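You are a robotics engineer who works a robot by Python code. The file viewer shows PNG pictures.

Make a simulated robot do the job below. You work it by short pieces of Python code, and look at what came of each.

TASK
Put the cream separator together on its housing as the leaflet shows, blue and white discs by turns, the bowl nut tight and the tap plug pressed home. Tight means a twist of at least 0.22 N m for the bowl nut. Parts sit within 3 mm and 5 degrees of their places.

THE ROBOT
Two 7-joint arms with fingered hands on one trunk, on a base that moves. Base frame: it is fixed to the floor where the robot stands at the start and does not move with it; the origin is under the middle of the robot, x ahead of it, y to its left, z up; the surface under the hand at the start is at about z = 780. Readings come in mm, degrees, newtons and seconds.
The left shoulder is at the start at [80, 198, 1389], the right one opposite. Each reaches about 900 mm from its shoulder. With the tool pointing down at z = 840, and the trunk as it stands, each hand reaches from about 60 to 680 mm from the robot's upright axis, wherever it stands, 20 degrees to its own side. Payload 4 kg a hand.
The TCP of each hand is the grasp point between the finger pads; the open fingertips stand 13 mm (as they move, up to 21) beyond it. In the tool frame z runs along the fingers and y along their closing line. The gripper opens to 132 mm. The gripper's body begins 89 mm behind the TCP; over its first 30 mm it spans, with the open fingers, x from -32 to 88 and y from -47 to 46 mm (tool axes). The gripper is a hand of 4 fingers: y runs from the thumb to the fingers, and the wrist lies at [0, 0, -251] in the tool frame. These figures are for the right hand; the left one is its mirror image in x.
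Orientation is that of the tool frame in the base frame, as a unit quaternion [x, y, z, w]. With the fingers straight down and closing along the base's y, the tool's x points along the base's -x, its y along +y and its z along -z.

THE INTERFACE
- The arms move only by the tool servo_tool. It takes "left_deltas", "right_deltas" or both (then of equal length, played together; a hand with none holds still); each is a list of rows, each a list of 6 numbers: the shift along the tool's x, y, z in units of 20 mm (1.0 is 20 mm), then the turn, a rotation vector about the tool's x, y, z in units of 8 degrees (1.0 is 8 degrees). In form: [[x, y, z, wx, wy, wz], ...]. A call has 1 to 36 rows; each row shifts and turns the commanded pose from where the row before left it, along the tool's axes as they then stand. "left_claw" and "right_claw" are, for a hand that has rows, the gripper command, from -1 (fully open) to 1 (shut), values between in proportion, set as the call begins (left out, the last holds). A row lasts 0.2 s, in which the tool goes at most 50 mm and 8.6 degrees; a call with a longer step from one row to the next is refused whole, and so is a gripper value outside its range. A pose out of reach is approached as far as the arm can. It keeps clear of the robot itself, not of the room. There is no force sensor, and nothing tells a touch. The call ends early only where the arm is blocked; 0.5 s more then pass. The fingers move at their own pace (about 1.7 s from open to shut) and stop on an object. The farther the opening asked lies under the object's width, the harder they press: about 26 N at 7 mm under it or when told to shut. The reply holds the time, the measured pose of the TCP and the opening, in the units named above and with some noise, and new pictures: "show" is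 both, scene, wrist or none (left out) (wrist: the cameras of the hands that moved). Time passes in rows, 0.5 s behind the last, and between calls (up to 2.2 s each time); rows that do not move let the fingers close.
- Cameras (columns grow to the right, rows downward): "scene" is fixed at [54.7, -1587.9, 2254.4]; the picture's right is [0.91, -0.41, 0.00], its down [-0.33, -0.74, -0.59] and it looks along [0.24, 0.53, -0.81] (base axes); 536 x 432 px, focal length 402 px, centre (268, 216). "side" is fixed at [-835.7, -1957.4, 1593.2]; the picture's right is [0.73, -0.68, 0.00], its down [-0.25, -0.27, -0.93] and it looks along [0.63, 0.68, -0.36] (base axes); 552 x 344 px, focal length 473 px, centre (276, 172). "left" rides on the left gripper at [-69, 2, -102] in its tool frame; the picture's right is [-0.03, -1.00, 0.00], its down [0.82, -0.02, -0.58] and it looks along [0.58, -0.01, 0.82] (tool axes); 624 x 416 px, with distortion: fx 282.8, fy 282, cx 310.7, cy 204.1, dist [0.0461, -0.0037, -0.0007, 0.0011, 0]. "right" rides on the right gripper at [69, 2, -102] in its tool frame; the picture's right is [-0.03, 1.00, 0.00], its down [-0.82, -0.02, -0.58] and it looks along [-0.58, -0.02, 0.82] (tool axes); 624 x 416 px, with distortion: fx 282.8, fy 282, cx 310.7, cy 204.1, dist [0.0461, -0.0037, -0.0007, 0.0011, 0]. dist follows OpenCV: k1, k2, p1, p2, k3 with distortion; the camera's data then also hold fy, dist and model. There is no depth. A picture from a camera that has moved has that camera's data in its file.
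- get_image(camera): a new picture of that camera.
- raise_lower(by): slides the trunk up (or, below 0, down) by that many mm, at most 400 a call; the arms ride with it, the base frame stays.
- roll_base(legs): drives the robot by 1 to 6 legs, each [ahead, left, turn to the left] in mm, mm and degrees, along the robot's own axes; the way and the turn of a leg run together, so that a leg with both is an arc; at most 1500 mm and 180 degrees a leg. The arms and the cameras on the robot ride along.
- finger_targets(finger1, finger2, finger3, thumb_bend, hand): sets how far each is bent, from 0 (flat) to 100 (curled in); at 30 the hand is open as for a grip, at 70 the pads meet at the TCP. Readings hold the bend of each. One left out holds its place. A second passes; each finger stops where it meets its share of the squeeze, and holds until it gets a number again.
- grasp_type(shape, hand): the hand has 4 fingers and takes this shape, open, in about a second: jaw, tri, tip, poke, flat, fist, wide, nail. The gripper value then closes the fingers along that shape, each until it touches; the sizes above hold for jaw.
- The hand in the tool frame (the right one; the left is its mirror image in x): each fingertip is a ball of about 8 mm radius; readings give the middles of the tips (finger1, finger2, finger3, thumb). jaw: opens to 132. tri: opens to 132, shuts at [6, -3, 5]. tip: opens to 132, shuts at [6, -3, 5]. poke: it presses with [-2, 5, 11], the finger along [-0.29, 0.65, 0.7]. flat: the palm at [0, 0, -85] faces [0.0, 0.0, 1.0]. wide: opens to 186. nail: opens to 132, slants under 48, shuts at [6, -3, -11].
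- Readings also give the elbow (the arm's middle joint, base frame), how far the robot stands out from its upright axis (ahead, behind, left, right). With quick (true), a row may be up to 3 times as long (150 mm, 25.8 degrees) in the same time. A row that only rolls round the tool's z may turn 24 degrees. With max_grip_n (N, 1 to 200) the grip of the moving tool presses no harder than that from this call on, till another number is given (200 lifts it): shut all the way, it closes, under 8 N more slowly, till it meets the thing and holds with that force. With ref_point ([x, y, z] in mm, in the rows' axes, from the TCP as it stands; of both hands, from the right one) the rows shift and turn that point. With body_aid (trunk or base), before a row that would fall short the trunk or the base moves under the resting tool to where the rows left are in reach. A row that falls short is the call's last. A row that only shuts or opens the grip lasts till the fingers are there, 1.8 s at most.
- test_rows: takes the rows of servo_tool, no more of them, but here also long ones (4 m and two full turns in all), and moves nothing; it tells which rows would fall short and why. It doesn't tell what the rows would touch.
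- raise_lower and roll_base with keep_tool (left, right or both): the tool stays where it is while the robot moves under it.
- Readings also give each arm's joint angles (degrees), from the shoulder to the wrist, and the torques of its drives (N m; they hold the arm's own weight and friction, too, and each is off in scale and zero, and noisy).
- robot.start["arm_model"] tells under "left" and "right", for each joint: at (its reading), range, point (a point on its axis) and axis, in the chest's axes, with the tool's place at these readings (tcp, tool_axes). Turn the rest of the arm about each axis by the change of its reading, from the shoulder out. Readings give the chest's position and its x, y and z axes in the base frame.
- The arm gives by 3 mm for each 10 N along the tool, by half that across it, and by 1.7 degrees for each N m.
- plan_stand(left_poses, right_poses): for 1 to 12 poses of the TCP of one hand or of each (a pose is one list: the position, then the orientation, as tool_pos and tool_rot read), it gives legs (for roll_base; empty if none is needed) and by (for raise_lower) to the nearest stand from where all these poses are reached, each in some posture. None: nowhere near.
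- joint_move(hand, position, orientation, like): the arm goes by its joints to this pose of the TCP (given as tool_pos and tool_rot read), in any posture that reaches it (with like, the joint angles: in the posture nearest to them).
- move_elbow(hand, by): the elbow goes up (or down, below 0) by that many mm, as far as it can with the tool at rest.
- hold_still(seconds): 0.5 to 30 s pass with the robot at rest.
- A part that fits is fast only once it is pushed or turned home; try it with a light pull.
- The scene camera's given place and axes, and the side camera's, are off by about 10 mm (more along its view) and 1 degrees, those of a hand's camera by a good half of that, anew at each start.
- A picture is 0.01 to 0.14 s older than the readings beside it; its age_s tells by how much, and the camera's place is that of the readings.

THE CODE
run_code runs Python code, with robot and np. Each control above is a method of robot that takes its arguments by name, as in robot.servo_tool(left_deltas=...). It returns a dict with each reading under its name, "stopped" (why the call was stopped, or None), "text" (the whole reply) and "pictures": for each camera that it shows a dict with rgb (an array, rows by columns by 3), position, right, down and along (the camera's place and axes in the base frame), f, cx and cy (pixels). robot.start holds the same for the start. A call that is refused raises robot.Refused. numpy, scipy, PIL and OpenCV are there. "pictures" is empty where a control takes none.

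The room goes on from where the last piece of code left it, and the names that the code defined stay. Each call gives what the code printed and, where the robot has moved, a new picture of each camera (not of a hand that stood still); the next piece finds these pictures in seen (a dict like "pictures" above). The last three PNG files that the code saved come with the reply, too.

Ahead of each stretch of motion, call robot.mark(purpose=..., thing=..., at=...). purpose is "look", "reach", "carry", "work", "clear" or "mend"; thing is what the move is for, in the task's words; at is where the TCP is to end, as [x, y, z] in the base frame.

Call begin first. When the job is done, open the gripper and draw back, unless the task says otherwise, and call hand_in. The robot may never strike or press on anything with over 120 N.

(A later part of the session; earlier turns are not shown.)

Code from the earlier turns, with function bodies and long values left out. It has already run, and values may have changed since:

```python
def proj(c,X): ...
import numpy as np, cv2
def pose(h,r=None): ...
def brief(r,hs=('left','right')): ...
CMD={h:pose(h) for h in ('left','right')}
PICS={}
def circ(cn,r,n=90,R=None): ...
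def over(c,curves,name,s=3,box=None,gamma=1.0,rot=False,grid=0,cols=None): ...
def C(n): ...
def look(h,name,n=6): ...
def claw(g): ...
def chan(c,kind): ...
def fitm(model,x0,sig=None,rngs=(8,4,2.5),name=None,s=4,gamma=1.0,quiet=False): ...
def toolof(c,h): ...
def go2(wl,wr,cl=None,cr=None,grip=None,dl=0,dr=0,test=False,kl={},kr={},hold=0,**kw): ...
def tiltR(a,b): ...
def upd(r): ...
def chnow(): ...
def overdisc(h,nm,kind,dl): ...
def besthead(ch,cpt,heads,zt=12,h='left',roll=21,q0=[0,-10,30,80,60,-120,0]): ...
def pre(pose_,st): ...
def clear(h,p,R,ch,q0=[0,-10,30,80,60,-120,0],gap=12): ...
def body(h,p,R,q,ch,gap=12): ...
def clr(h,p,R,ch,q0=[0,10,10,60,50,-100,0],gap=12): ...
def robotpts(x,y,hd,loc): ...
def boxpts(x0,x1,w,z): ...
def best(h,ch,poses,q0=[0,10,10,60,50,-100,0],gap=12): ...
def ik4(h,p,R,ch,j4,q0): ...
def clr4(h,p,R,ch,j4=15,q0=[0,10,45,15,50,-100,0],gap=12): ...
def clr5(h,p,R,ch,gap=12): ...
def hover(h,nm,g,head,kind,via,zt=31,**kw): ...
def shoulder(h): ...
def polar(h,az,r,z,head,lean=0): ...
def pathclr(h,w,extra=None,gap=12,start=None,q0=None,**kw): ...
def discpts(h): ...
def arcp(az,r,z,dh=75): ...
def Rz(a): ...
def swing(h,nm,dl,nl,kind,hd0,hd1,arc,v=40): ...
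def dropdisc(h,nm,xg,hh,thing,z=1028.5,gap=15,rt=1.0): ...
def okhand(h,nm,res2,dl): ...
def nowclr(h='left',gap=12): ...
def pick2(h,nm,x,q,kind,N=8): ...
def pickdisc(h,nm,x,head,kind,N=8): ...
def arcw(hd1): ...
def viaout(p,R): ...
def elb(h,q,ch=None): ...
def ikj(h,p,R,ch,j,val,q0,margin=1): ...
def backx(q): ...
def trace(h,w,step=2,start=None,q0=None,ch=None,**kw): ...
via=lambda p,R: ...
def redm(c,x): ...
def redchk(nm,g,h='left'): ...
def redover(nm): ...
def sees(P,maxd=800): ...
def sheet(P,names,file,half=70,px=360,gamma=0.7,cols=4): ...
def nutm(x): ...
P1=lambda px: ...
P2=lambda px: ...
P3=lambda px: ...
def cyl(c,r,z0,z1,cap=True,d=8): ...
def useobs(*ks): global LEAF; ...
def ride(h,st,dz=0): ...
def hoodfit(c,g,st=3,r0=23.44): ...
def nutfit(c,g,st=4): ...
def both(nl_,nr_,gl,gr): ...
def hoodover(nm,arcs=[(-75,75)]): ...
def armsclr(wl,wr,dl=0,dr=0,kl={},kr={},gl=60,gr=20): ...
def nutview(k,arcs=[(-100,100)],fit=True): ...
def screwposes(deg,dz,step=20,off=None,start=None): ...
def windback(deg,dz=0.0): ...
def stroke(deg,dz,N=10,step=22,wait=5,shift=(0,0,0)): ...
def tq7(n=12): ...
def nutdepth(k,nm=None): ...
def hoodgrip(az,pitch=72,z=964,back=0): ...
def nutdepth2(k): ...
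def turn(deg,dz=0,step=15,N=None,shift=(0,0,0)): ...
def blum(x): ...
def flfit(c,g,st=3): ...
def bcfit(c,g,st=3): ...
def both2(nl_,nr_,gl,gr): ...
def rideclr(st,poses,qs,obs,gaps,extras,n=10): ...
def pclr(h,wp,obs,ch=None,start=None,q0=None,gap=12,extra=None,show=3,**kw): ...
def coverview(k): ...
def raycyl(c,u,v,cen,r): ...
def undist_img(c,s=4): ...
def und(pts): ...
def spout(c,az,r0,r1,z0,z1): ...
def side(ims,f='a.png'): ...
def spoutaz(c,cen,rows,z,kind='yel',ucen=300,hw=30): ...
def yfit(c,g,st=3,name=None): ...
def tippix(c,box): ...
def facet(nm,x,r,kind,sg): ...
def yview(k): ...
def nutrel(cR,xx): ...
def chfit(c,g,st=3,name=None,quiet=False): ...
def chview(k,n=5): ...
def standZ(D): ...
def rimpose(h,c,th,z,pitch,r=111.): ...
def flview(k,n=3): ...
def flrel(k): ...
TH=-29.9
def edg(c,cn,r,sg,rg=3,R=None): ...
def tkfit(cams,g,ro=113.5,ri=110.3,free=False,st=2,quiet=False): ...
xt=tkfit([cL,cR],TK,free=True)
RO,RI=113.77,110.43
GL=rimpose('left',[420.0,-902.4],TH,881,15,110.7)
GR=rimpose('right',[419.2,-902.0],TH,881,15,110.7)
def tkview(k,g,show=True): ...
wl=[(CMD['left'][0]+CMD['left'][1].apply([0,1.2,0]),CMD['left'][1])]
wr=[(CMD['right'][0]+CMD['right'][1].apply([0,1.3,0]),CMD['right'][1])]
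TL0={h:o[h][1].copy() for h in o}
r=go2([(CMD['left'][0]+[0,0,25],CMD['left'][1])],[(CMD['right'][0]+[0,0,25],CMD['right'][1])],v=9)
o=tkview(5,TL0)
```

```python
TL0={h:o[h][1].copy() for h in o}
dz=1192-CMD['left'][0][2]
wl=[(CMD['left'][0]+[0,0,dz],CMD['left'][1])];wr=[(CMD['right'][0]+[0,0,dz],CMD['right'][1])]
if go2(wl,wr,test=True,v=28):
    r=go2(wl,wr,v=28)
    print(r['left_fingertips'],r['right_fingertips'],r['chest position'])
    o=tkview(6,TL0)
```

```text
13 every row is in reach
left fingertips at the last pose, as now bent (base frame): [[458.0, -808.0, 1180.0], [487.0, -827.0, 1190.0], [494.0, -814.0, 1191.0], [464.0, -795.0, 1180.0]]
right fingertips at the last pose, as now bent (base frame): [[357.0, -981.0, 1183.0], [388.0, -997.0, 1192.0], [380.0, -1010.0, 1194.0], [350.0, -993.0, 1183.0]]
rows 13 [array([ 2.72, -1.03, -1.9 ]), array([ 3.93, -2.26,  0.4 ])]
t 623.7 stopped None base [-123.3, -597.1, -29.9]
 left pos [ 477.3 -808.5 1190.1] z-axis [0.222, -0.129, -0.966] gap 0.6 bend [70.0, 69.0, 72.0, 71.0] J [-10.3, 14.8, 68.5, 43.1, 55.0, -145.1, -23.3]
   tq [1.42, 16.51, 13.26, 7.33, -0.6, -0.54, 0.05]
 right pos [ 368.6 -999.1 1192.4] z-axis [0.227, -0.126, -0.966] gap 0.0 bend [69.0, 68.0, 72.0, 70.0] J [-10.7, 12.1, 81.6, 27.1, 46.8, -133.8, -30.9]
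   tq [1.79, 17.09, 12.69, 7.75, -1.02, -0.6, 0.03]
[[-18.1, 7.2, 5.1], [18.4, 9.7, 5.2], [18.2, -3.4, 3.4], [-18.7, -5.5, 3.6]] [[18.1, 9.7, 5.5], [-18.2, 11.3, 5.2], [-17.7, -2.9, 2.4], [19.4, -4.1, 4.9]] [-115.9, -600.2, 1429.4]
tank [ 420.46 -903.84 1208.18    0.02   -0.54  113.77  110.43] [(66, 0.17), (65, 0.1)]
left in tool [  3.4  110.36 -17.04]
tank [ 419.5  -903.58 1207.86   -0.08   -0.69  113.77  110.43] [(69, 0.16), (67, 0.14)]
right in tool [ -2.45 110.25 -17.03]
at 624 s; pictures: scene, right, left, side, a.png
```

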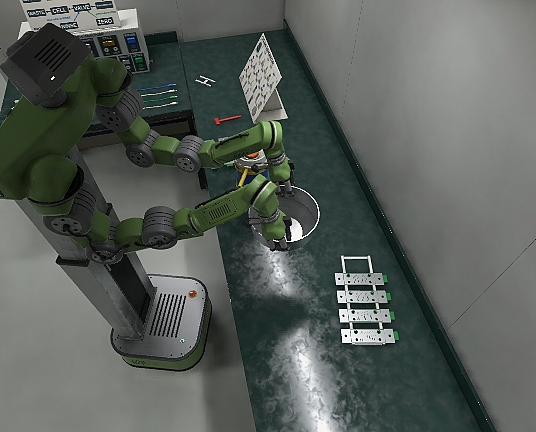

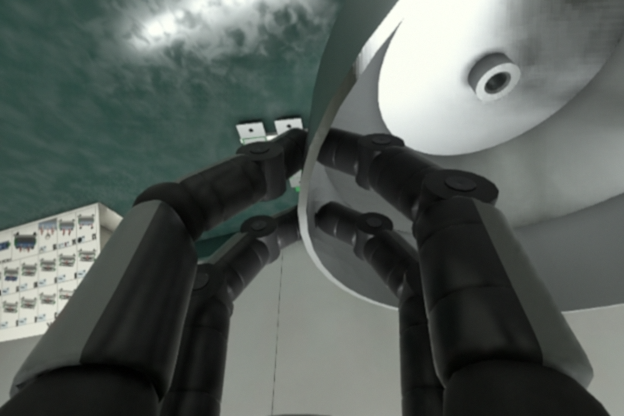

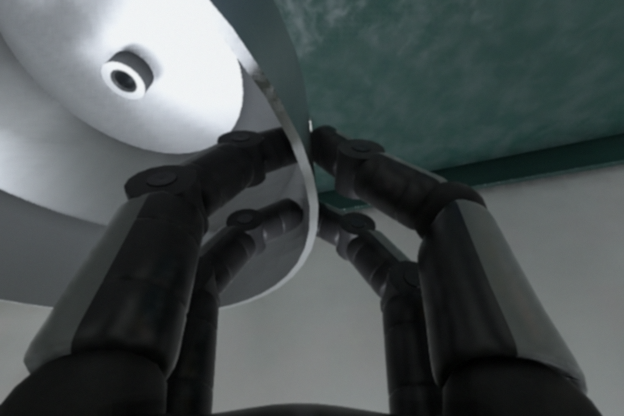

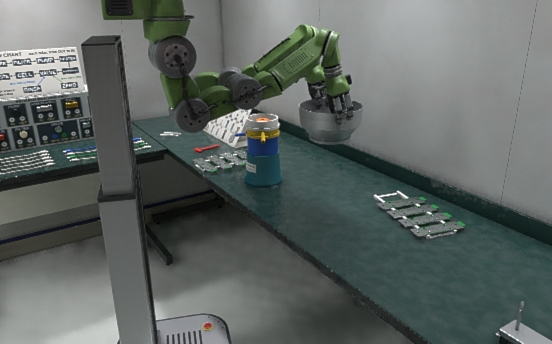

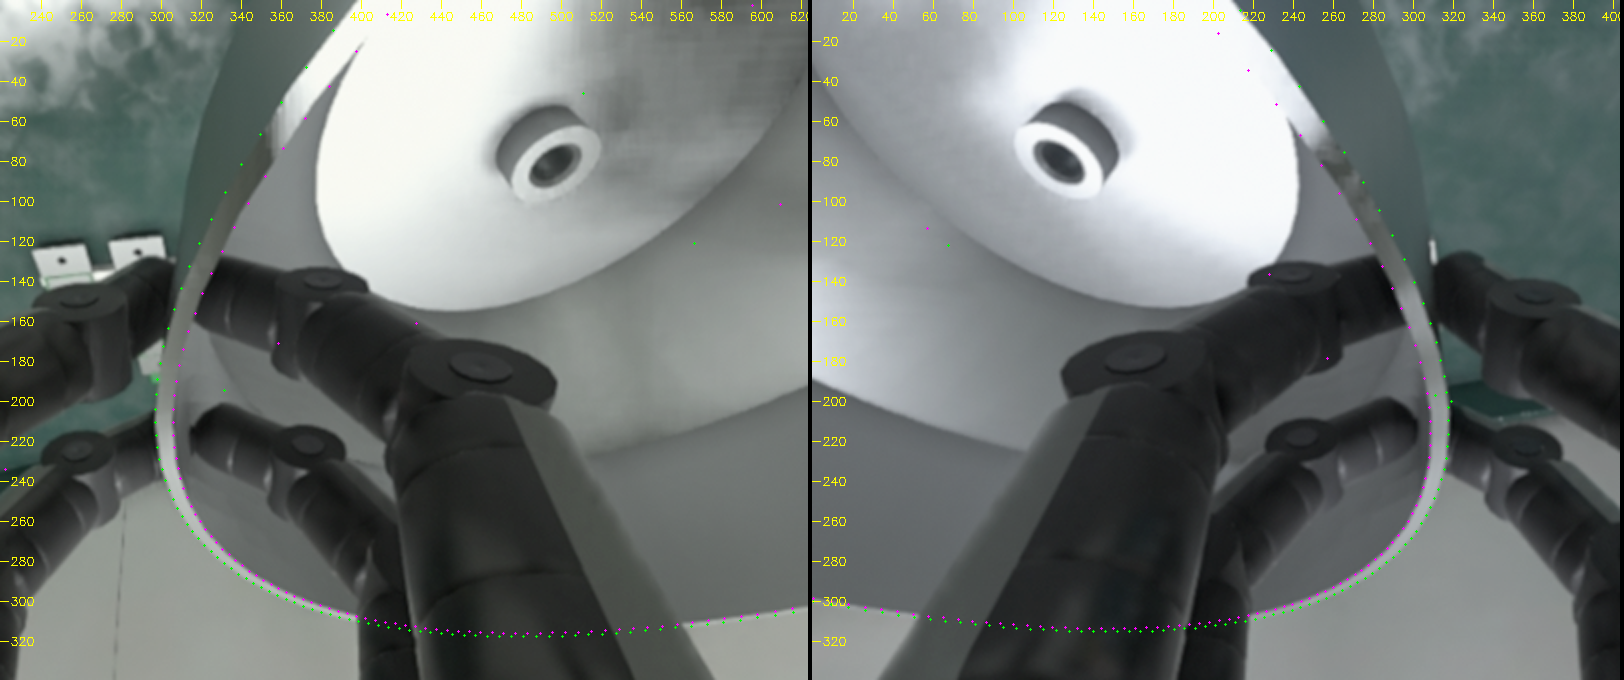

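```python
TL0={h:o[h][1].copy() for h in o}
r=upd(robot.roll_base(legs=[[0,0,26]]));brief(r)
for hh in CMD: CMD[hh]=pose(hh)
o=tkview(7,TL0,show=False)
cL=C('tkL7');cR=C('tkR7')
xc=fitm(lambda x:[(cL,x[:3],68.19,'lum',1,[(0,360)]),(cL,x[:3],62.89,'lum',-1,[(0,360)]),(cL,x[:3]+[0.1,-0.5,-13.7],30.22,'or',1,[(-100,110)])],[482,-465,1072],sig=[4,4,0.5],rngs=(6,3,2))
over(cL,[circ(xc,68.2),circ(xc+[0.1,-.5,-13.7],30.22,40)],'a.png',4,(260,0,520,170),0.8,grid=20);
```

```text
t 625.6 stopped None base [-119.0, -599.8, -3.9]
 left pos [ 509.3 -529.4 1190.5] z-axis [0.257, -0.017, -0.966] gap 0.6 bend [70.0, 69.0, 72.0, 71.0] J [-10.3, 14.8, 68.6, 43.0, 55.1, -145.2, -23.2]
   tq [1.31, 16.3, 13.49, 7.34, -0.75, -0.5, 0.05]
 right pos [ 493.6 -746.  1191.6] z-axis [0.261, -0.011, -0.965] gap 0.0 bend [69.0, 68.0, 72.0, 70.0] J [-10.7, 12.1, 81.6, 27.0, 46.8, -133.8, -30.9]
   tq [1.73, 16.32, 12.72, 7.85, -1.0, -0.52, -0.08]
tank [ 499.66 -638.84 1209.2     0.3    -0.52  113.77  110.43] [(67, 0.13), (64, 0.11)]
left in tool [  3.59 110.34 -16.91]
tank [ 499.13 -637.63 1207.84    0.35   -0.7   113.77  110.43] [(66, 0.12), (71, 0.1)]
right in tool [ -2.43 110.26 -17.19]
fit [481.74, -465.11, 1073.01] n [37, 37, 14] med [0.09, 0.16, 0.7]
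at 626 s; pictures: scene, right, left, side, a.png
```

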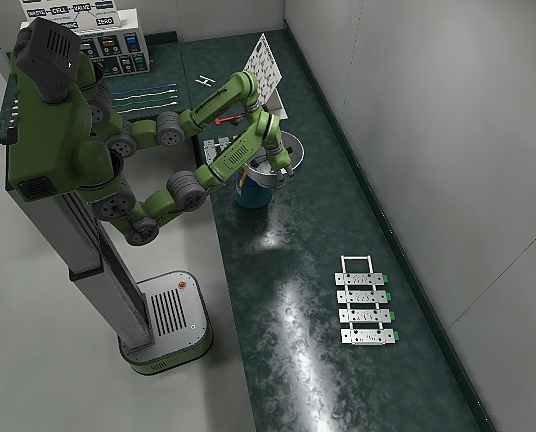

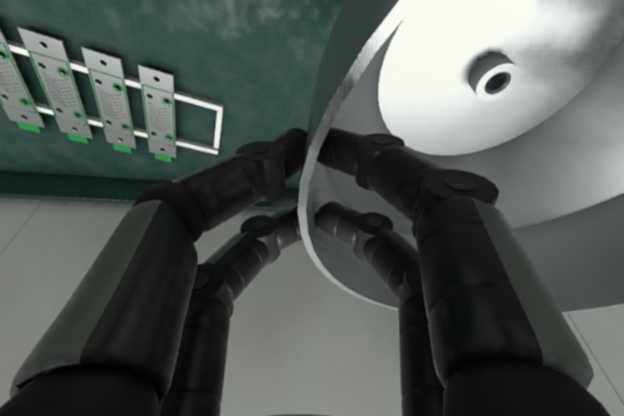

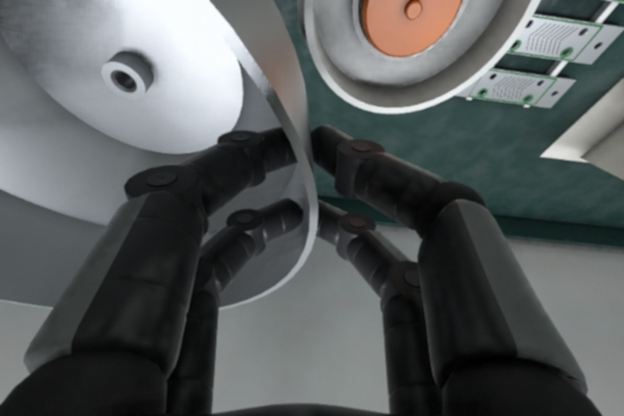

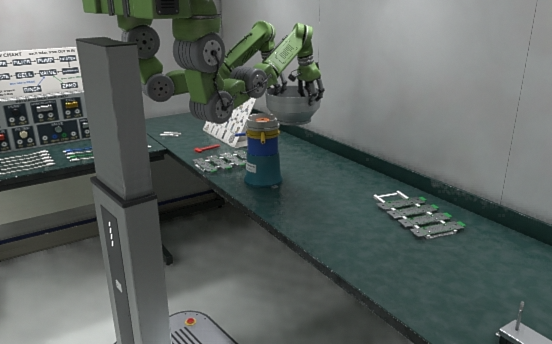

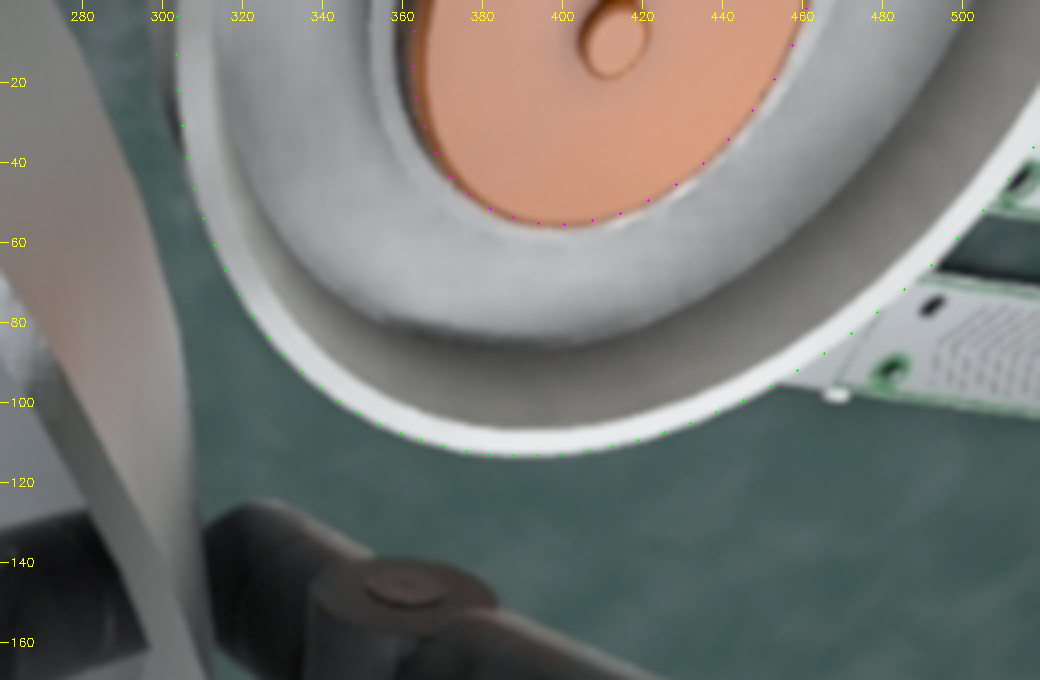

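```python
print(tiltR(1,0).apply([0,0,1]),tiltR(0,1).apply([0,0,1]))
c4=[C('tkL4'),C('tkR4')]
xb=fitm(lambda x:[m for c in c4 for m in [(c,x[:3],x[3],'lum',-1,[(0,360)]),(c,[x[0],x[1],x[4]],x[5],'lum',1,[(-130,70)])]],[419.3,-901.8,800,6.5,790,66],sig=[3,3,6,2,6,4],rngs=(6,4,2),name='a.png',s=2)
def floorfit(c,g,name=None):
    return fitm(lambda x:[(c,x[:3],xb[3],'lum',-1,[(0,360)]),(c,x[:3]+[0,0,xb[4]-xb[2]],xb[5],'lum',1,[(-130,100)])],g,sig=[3,3,0.3],rngs=(5,3,2),name=name,s=2)
for k,zr in((4,(897.68,897.27)),(7,(1209.2,1207.84))):
    for h,z,nm in zip('LR',zr,('left','right')):
        c=C('tk%s%d'%(h,k));g=np.array([419.3,-901.8,0] if k==4 else [500.5,-637.8,0])+[0,0,z-897.5+xb[2]]
        x=floorfit(c,g);T=toolof(PICS['tk%s%d'%(h,k)],nm);print(k,h,x,'in tool',T[1].inv().apply(x-T[0]),'tcp',T[0])
```

```text
[ 0.   -0.02  1.  ] [0.02 0.   1.  ]
fit [418.79, -901.81, 802.56, 6.41, 788.25, 65.12] n [72, 17, 30, 10] med [0.08, 0.12, 1.19, 1.13]
fit [418.77, -901.72, 802.68] n [72, 18] med [0.09, 0.09]
4 L [ 418.77 -901.72  802.68] in tool [-22.33 110.64  73.92] tcp [ 475.8  -807.    880.02]
fit [416.27, -899.81, 802.69] n [72, 14] med [0.11, 0.08]
4 R [ 416.27 -899.81  802.69] in tool [ 24.31 110.29  74.62] tcp [ 365.12 -997.88  880.72]
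fit [498.42, -637.41, 1114.59] n [72, 19] med [0.08, 0.26]
7 L [ 498.42 -637.41 1114.59] in tool [-22.   109.01  74.18] tcp [ 508.2  -528.83 1191.95]
fit [497.97, -637.63, 1113.13] n [72, 18] med [0.06, 0.13]
7 R [ 497.97 -637.63 1113.13] in tool [ 23.33 109.82  73.96] tcp [ 493.95 -747.73 1190.18]
at 626 s; pictures: a.png
```

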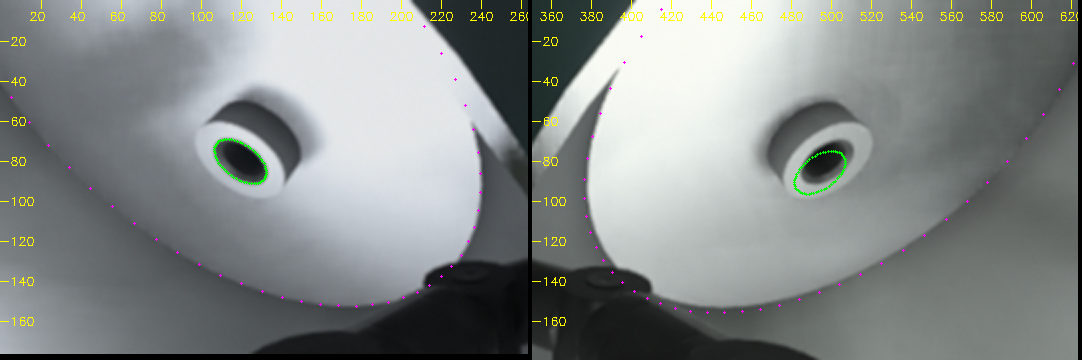

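```python
FLo={'left':np.array([-22.0,109.01,74.18]),'right':np.array([23.33,109.82,73.96])}
def tkavg(k,refit=True):
    E=[]
    for h,L_ in(('left','L'),('right','R')):
        nm='tk%s%d'%(L_,k);T=toolof(PICS[nm],h);loc=FLo[h]
        if refit:
            x=fitm(lambda x:[(C(nm),x[:3],xb[3],'lum',-1,[(0,360)]),(C(nm),x[:3]+[0,0,xb[4]-xb[2]],xb[5],'lum',1,[(-130,100)])],T[0]+T[1].apply(FLo[h]),sig=[3,3,0.3],rngs=(5,3,2),quiet=True);loc=T[1].inv().apply(x-T[0]);print(h,'floor in tool',loc)
        p,R=pose(h);E+=[T[0]+T[1].apply(loc),p+R.apply(loc)]
    E=np.array(E);print(E,'mean',E.mean(0));return E.mean(0)
F7=tkavg(7)
TGT=np.array([481.74,-465.11,1073.01])-np.array([498.42,-637.41,1114.59])+F7
print('chamber top in this frame',TGT)
# boss top is 22.3 above the tank's foot
d=TGT+[0,0,22.4+6]-F7;print(d)
wl=[(CMD['left'][0]+[d[0],d[1],0],CMD['left'][1],22),(CMD['left'][0]+d,CMD['left'][1],6)];wr=[(CMD['right'][0]+[d[0],d[1],0],CMD['right'][1],22),(CMD['right'][0]+d,CMD['right'][1],6)]
if go2(wl,wr,test=True,blend=8):
    r=go2(wl,wr,blend=8)
    look('left','tkL8',3);look('right','tkR8',3);F8=tkavg(8);print('offset',F8-TGT-[0,0,22.4])
    s=look('scene','s23',6); sd=look('side','sd24',6)
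    side([over(s,[],None,8,(215,105,300,215),1.0,grid=10),over(sd,[],None,10,(225,70,305,160),1.0,grid=10)])
```

```text
left floor in tool [-22.02 108.97  74.11]
right floor in tool [ 23.34 109.79  73.9 ]
[[ 498.38 -637.36 1114.66]
 [ 499.69 -637.9  1113.12]
 [ 497.94 -637.66 1113.18]
 [ 497.65 -635.71 1114.9 ]] mean [ 498.41 -637.16 1113.97]
chamber top in this frame [ 481.73 -464.86 1072.39]
[-16.68 172.3  -13.18]
11 every row is in reach
left fingertips at the last pose, as now bent (base frame): [[475.0, -362.0, 1168.0], [510.0, -367.0, 1177.0], [510.0, -353.0, 1178.0], [475.0, -348.0, 1169.0]]
right fingertips at the last pose, as now bent (base frame): [[461.0, -562.0, 1169.0], [496.0, -563.0, 1179.0], [495.0, -577.0, 1180.0], [459.0, -576.0, 1169.0]]
rows 11 [array([-0.22,  2.8 , -0.42]), array([ 1.08,  2.2 , -0.32])]
t 628.3 stopped None base [-119.0, -599.8, -3.9]
 left pos [ 492.4 -354.3 1176.9] z-axis [0.257, -0.017, -0.966] gap 0.5 bend [70.0, 69.0, 72.0, 71.0] J [10.8, 5.7, 73.6, 48.0, 62.5, -147.1, -39.9]
   tq [0.96, 14.53, 13.44, 7.42, -0.24, -0.06, 0.0]
 right pos [ 478.  -571.5 1178.1] z-axis [0.261, -0.013, -0.965] gap 0.0 bend [69.0, 68.0, 72.0, 70.0] J [-30.4, 21.2, 73.9, 20.3, 37.8, -127.7, -16.6]
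   tq [0.42, 17.55, 12.7, 8.33, -0.87, -0.48, 0.0]
left floor in tool [-22.23 108.35  74.19]
right floor in tool [ 23.53 110.19  73.38]
[[ 482.71 -461.56 1099.96]
 [ 482.66 -462.17 1099.39]
 [ 481.54 -462.71 1099.93]
 [ 481.77 -460.96 1101.64]] mean [ 482.17 -461.85 1100.23]
offset [0.44 3.01 5.44]
at 628 s; pictures: scene, right, left, side, a.png
```

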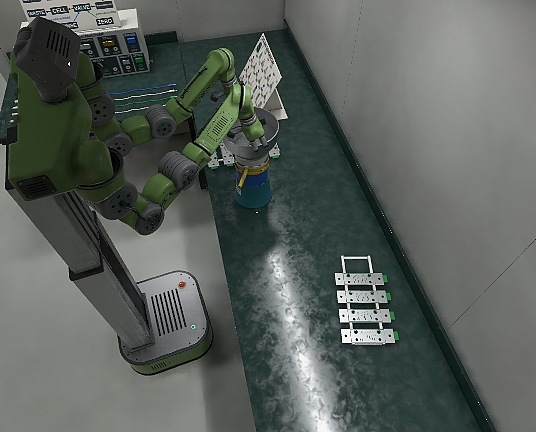

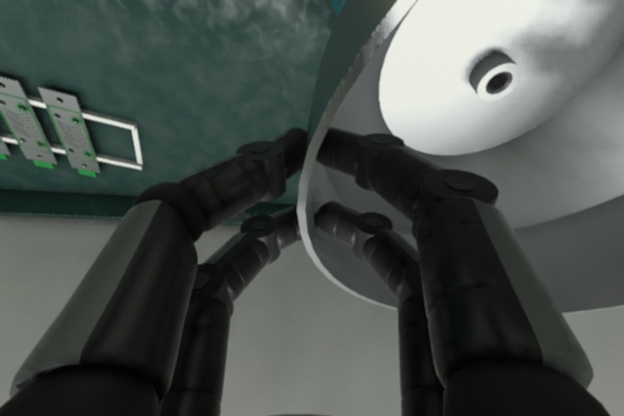

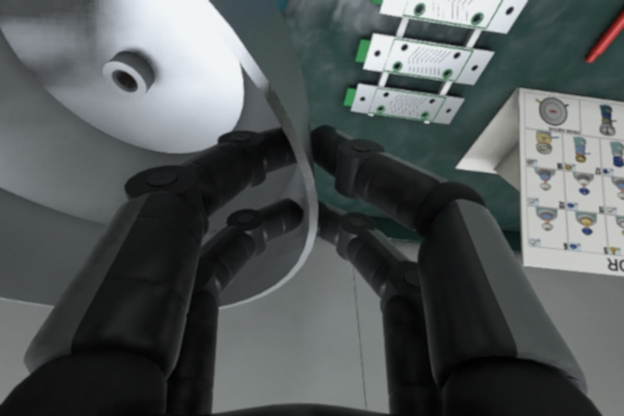

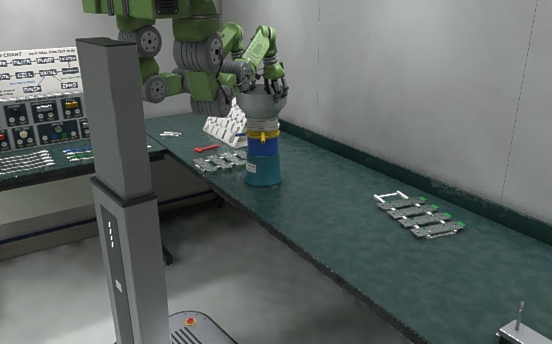

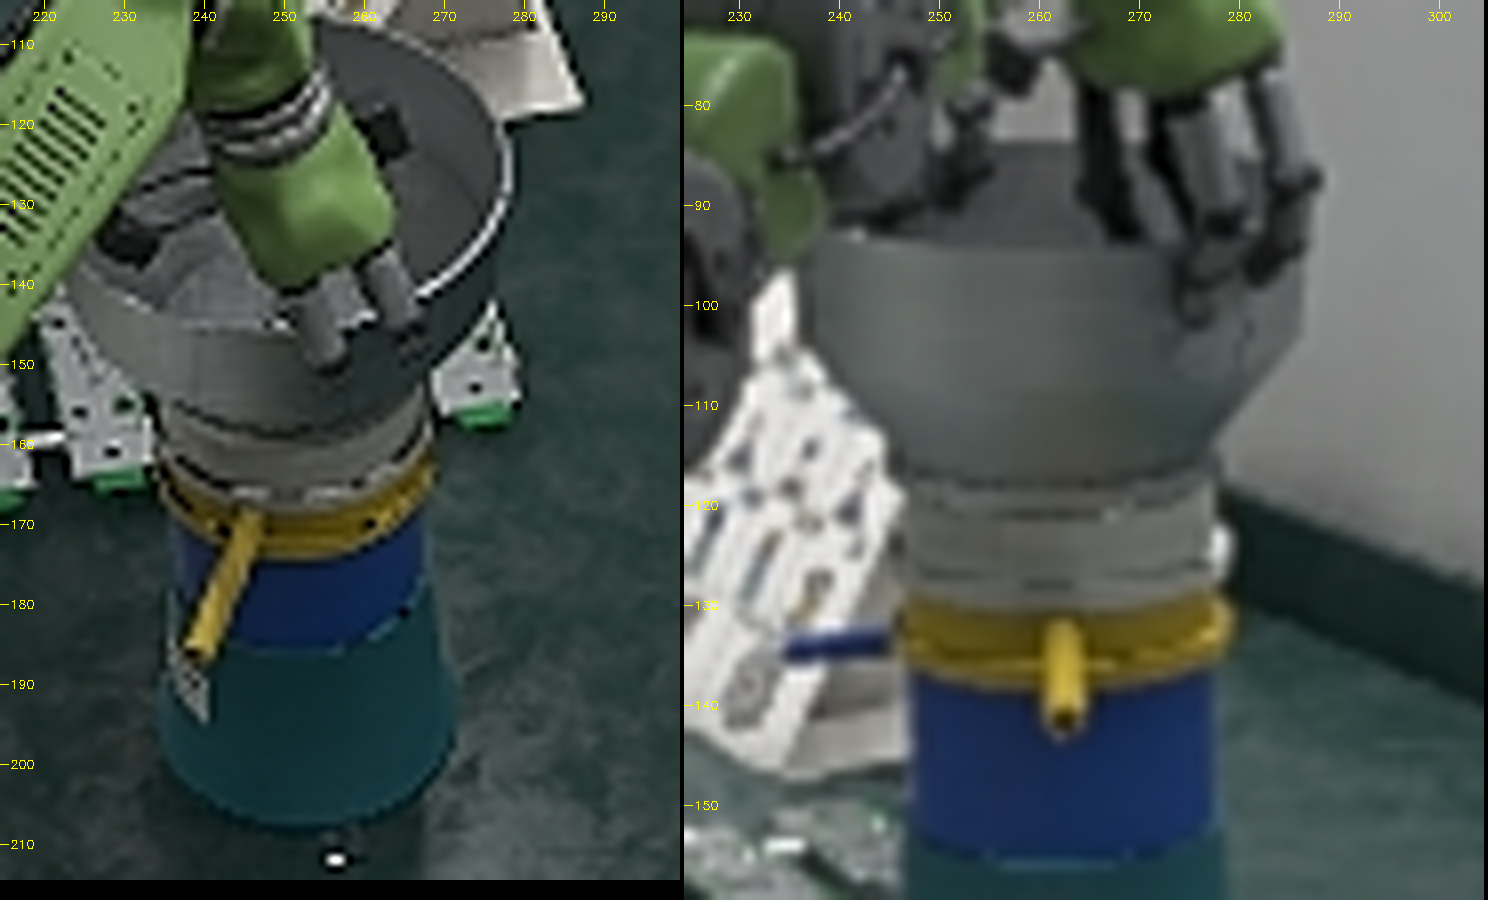

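```python
def tkmove(d,k,v=3):
    d=np.array(d,float)
    r=go2([(CMD['left'][0]+d,CMD['left'][1],v)],[(CMD['right'][0]+d,CMD['right'][1],v)],blend=1)
    look('left','tkL%d'%k,3);look('right','tkR%d'%k,3);F=tkavg(k);print('offset',F-TGT-[0,0,22.4]);return F-TGT-[0,0,22.4]
e=tkmove([-0.4,-2.2,-2.5],9)
```

```text
rows 2 [array([-0.82,  2.6 ,  0.38]), array([1.18, 2.4 , 0.28])]
t 629.3 stopped None base [-119.0, -599.8, -3.9]
 left pos [ 491.4 -356.7 1175.2] z-axis [0.257, -0.017, -0.966] gap 0.5 bend [70.0, 69.0, 72.0, 71.0] J [10.5, 5.3, 73.3, 48.4, 62.0, -146.7, -40.0]
   tq [0.22, 15.54, 13.5, 7.1, -0.03, 0.16, 0.04]
 right pos [ 477.7 -573.5 1176.2] z-axis [0.261, -0.013, -0.965] gap 0.0 bend [69.0, 68.0, 72.0, 70.0] J [-30.2, 20.5, 74.2, 20.7, 37.7, -127.5, -16.9]
   tq [0.47, 18.72, 13.06, 8.0, -0.61, -0.38, -0.01]
left floor in tool [-22.23 108.73  74.08]
right floor in tool [ 23.51 109.86  73.66]
[[ 481.61 -464.48 1097.61]
 [ 481.82 -464.98 1097.82]
 [ 480.37 -464.48 1096.82]
 [ 481.55 -463.29 1099.48]] mean [ 481.33 -464.31 1097.93]
offset [-0.4   0.55  3.15]
at 629 s; pictures: scene, left, side
```

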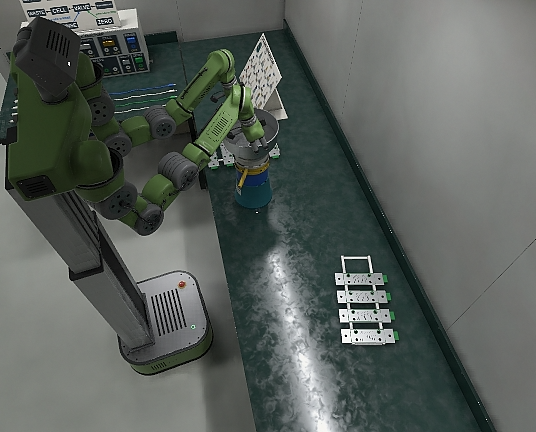

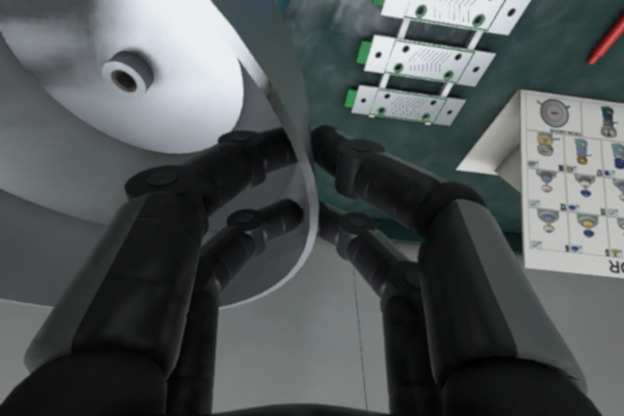

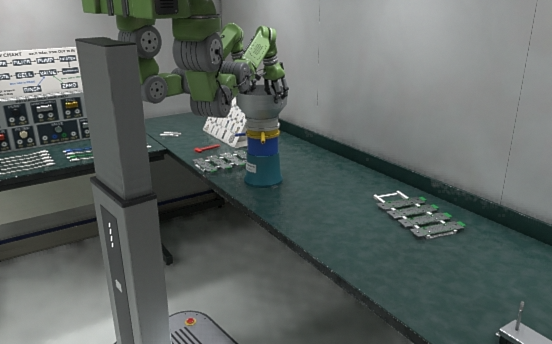

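```python
e=tkmove([0.2,-0.4,-7.0],10,v=2.5)
```

```text
rows 3 [array([-1.12,  4.1 ,  0.58]), array([1.28, 1.6 , 1.18])]
t 630.2 stopped None base [-119.0, -599.8, -3.9]
 left pos [ 491.3 -355.6 1168.4] z-axis [0.257, -0.017, -0.966] gap 0.6 bend [70.0, 69.0, 72.0, 71.0] J [10.4, 5.0, 72.2, 49.4, 61.1, -145.6, -40.8]
   tq [-0.22, 13.72, 13.35, 7.31, 0.04, 0.12, 0.08]
 right pos [ 478.  -574.7 1170.1] z-axis [0.261, -0.013, -0.965] gap 0.0 bend [69.0, 68.0, 72.0, 70.0] J [-30.2, 19.9, 73.8, 21.2, 37.3, -126.7, -17.4]
   tq [0.79, 17.1, 12.49, 8.16, -0.61, -0.38, -0.04]
left floor in tool [-22.41 109.12  73.87]
right floor in tool [ 23.79 109.51  73.94]
[[ 481.98 -465.33 1090.46]
 [ 481.46 -464.26 1091.18]
 [ 480.62 -464.62 1091.91]
 [ 481.63 -464.82 1093.04]] mean [ 481.42 -464.76 1091.65]
offset [-0.31  0.1  -3.14]
at 630 s; pictures: scene, right, left, side
```

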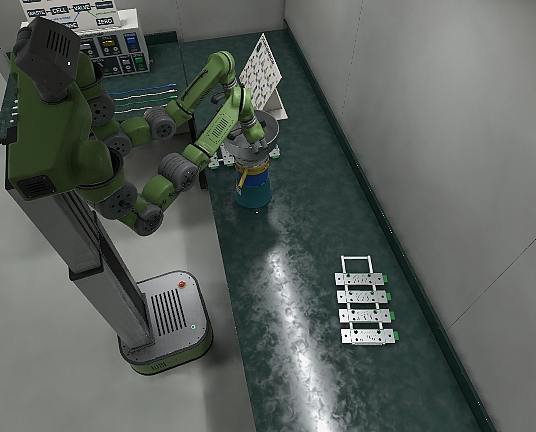

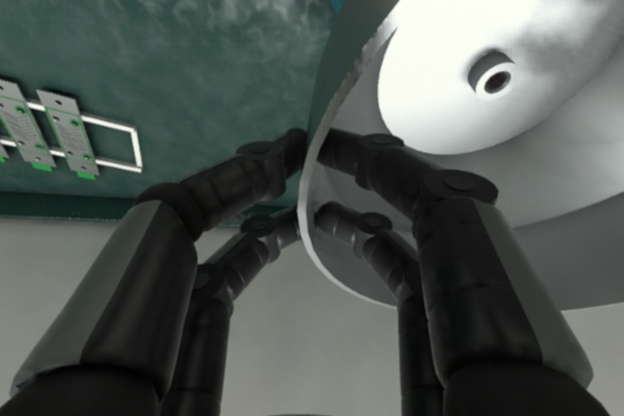

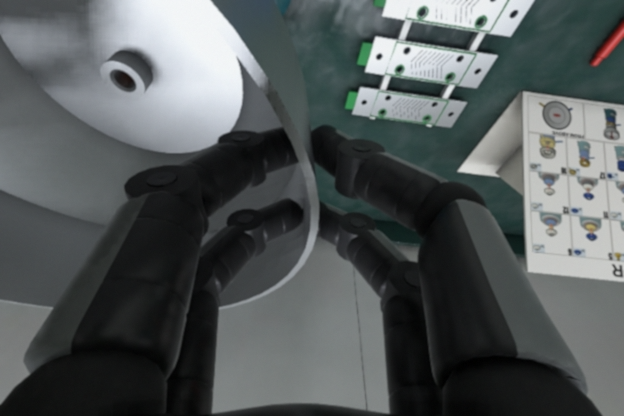

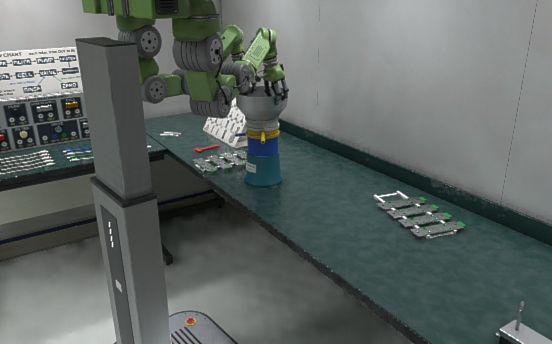

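```python
e=tkmove([0,0,-3.8],11,v=2.0)
o=tkview(11,TL0,show=False)
```

```text
rows 2 [array([-0.22,  3.4 ,  2.28]), array([0.98, 1.7 , 4.68])]
t 631.1 stopped None base [-118.9, -599.8, -3.9]
 left pos [ 492.2 -356.3 1166.3] z-axis [0.259, -0.017, -0.966] gap 0.8 bend [70.0, 69.0, 72.0, 71.0] J [10.5, 5.1, 71.6, 49.6, 60.7, -145.0, -41.3]
   tq [0.6, 11.07, 10.03, 4.46, -0.11, -0.23, 0.02]
 right pos [ 477.7 -574.6 1169.8] z-axis [0.263, -0.011, -0.965] gap 0.0 bend [69.0, 68.0, 72.0, 70.0] J [-30.1, 20.1, 73.4, 21.3, 37.1, -126.3, -17.6]
   tq [0.42, 13.97, 9.09, 5.28, -0.37, -0.44, -0.08]
left floor in tool [-22.56 109.37  73.15]
right floor in tool [ 23.97 109.22  74.18]
[[ 481.99 -464.7  1090.18]
 [ 482.17 -465.19 1089.72]
 [ 480.53 -464.88 1089.97]
 [ 481.33 -464.85 1092.67]] mean [ 481.51 -464.91 1090.63]
offset [-0.23 -0.05 -4.15]
tank [ 484.02 -465.31 1185.03   -0.06   -0.    113.77  110.43] [(68, 0.16), (67, 0.12)]
left in tool [  3.85 109.89 -17.98]
tank [ 482.82 -464.24 1184.47   -0.01   -0.29  113.77  110.43] [(64, 0.12), (69, 0.15)]
right in tool [ -2.96 110.26 -16.42]
at 631 s; pictures: scene, side
```

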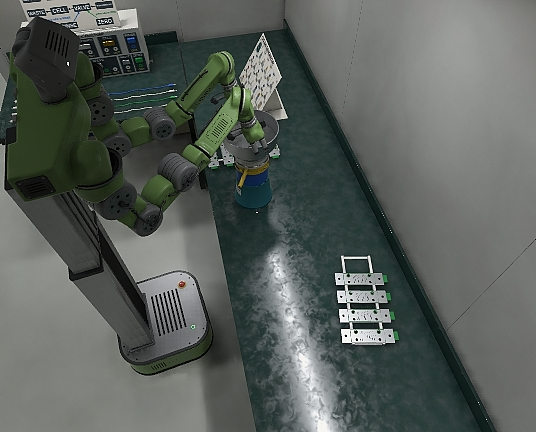

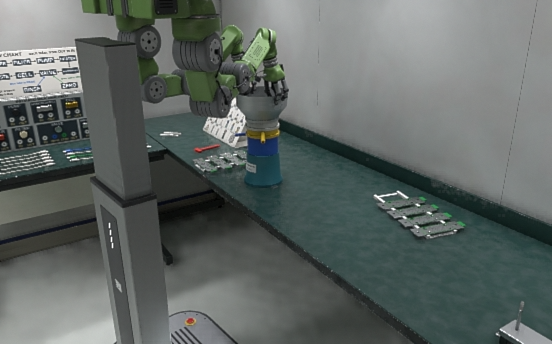

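```python
robot.mark(purpose='clear',thing='tank',at=[492,-356,1216])
wl=[(np.r_[CMD['left'][0][:2],1215.],CMD['left'][1],20)];wr=[(np.r_[CMD['right'][0][:2],1215.],CMD['right'][1],20)]
r=go2(wl,wr,cl=claw(36),cr=claw(36),dl=4,dr=4)
o=tkview(12,np.array([483.4,-464.8,1184.7]))
PL=np.array([560,78,787.])
oo=[]
for n in PICS:
    try:
        c=C(n)
        if np.asarray(c['rgb']).shape[1]!=624: continue
        d=PL-c['position']
        if d@np.array(c['along'])/np.linalg.norm(d)<0.6: continue
        uvp=proj(c,np.array([[505,85,787.],[635,68,787.]]))
        if (uvp>5).all() and (uvp[:,0]<619).all() and (uvp[:,1]<411).all():
            red=chan(c,'red');ok=[int(red[int(v),int(u)]>35) for u,v in proj(c,np.array([[505,85,787.],[570,76.5,787],[625,69,787.]]))]
            if sum(ok): oo.append((round(np.linalg.norm(d)),n,ok,round(np.degrees(np.arcsin(-d[2]/np.linalg.norm(d))))))
    except Exception as e: pass
print(sorted(oo)[:25])
```

```text
rows 8 [array([-2.42,  1.6 ,  0.  ]), array([-0.72,  3.3 ,  0.4 ])]
t 634.7 stopped None base [-119.0, -599.8, -3.9]
 left pos [ 490.  -358.1 1215. ] z-axis [0.255, -0.017, -0.967] gap 37.4 bend [59.0, 59.0, 59.0, 59.0] J [10.3, 7.7, 81.3, 39.3, 64.5, -149.9, -37.1]
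   tq [-0.84, 12.83, 11.17, 6.25, 0.19, 0.3, 0.06]
 right pos [ 476.  -573.  1215.4] z-axis [0.259, -0.017, -0.966] gap 36.8 bend [59.0, 59.0, 59.0, 58.0] J [-30.2, 25.1, 75.2, 18.5, 41.4, -133.4, -13.4]
   tq [-0.35, 16.89, 10.41, 6.82, -0.11, -0.04, -0.02]
tank [ 483.49 -465.03 1185.17   -0.05    0.15  113.77  110.43] [(68, 0.14), (66, 0.18)]
left in tool [ -8.05 108.41  27.81]
tank [ 482.87 -464.87 1184.38    0.12   -0.18  113.77  110.43] [(71, 0.12), (69, 0.17)]
right in tool [  8.64 110.13  28.21]
[(327, 'left0', [1, 1, 1], 67), (505, 'Y_L', [0, 1, 1], 58), (543, 'right1', [0, 0, 1], 39), (666, 'h4', [1, 1, 1], 27), (675, 'd5', [1, 1, 1], 25), (677, 'd4', [0, 0, 1], 25), (679, 'h3', [1, 1, 1], 29), (683, 'h2', [1, 1, 1], 29), (688, 'd1j', [1, 1, 1], 31), (690, 'd1i', [1, 1, 1], 31), (691, 'b2d', [1, 1, 0], 31), (694, 'd1h', [1, 1, 1], 32), (694, 'yR3', [0, 0, 1], 30), (699, 'h5', [1, 1, 1], 32), (700, 'b2c', [1, 1, 0], 32), (700, 'nR11', [1, 0, 0], 30), (700, 'nR19', [1, 0, 0], 30), (700, 'yR2', [0, 1, 1], 30), (702, 'nR14', [1, 0, 0], 30), (704, 'nR7', [1, 0, 0], 30), (704, 'nR9', [1, 0, 0], 30), (704, 'w1c', [1, 0, 0], 32), (707, 'h1', [0, 1, 1], 29), (711, 'chR2', [0, 1, 1], 32), (715, 'yR1', [0, 1, 1], 33)]
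at 635 s; pictures: scene, right, left, side, a.png
```

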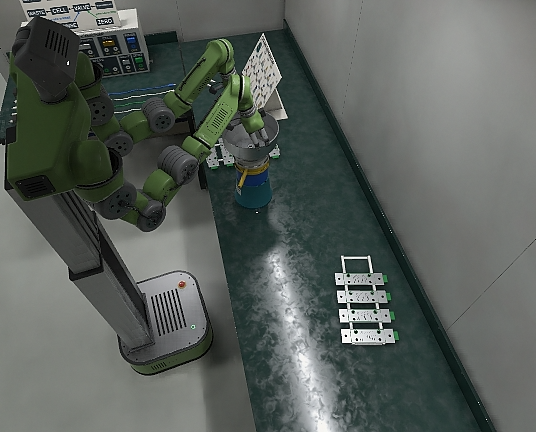

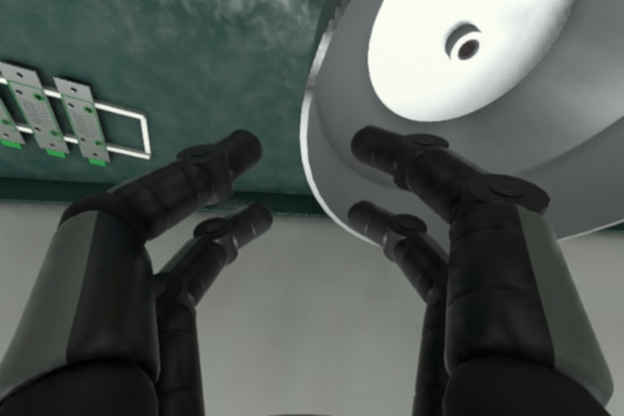

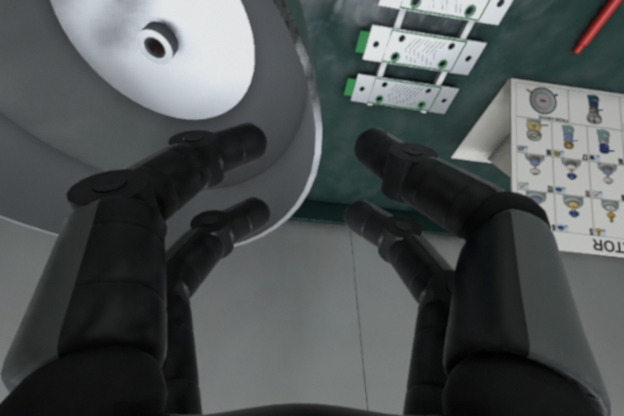

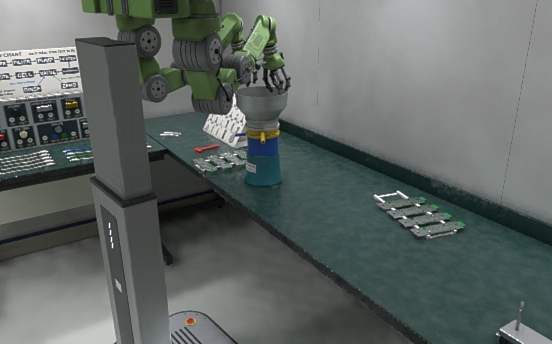

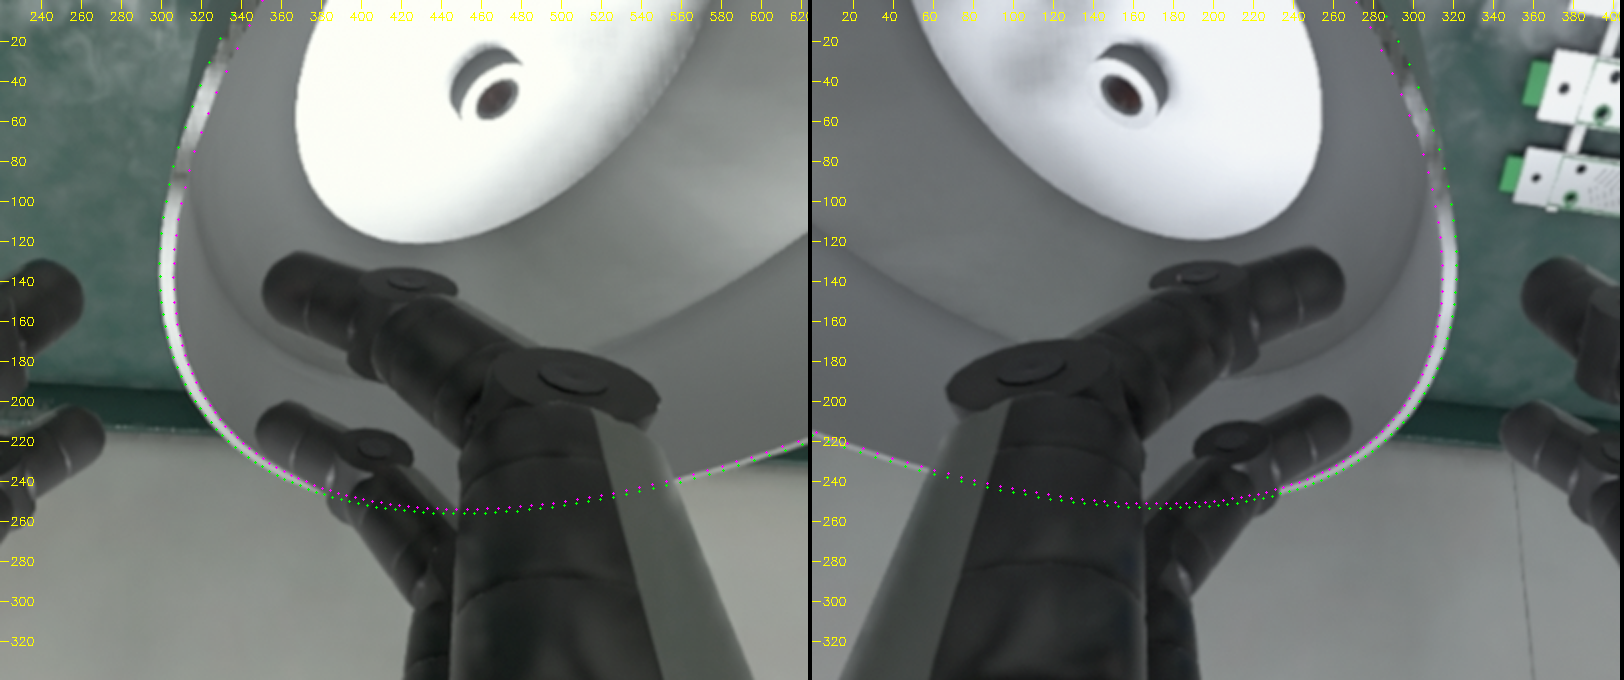

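```python
def zoomat(n,pts,px=620,g=0.85,m=14):
    c=C(n);pp=proj(c,np.array(pts,float));cen=(pp.min(0)+pp.max(0))/2;h=max(np.ptp(pp,axis=0))/2+m
    return over(c,[],None,px/(2*h),(cen[0]-h,cen[1]-h,cen[0]+h,cen[1]+h),g,grid=10)
pts=[[495,60,787],[500,110,787],[640,68,787]]
side([zoomat('left0',pts,800),zoomat('h3',pts,700,m=6)])
side([zoomat('chR3',pts,700,m=6),zoomat('d5',pts,700,m=6)],'b.png')
for n in('left0','h3','chR3','d5'): print(n,C(n)['position'])
```

```text
left0 [ 671.66  134.52 1088.91]
h3 [ 467.77 -509.23 1115.87]
chR3 [ 437.22 -512.77 1206.27]
d5 [ 447.01 -522.41 1074.98]
at 635 s; pictures: a.png, b.png
```

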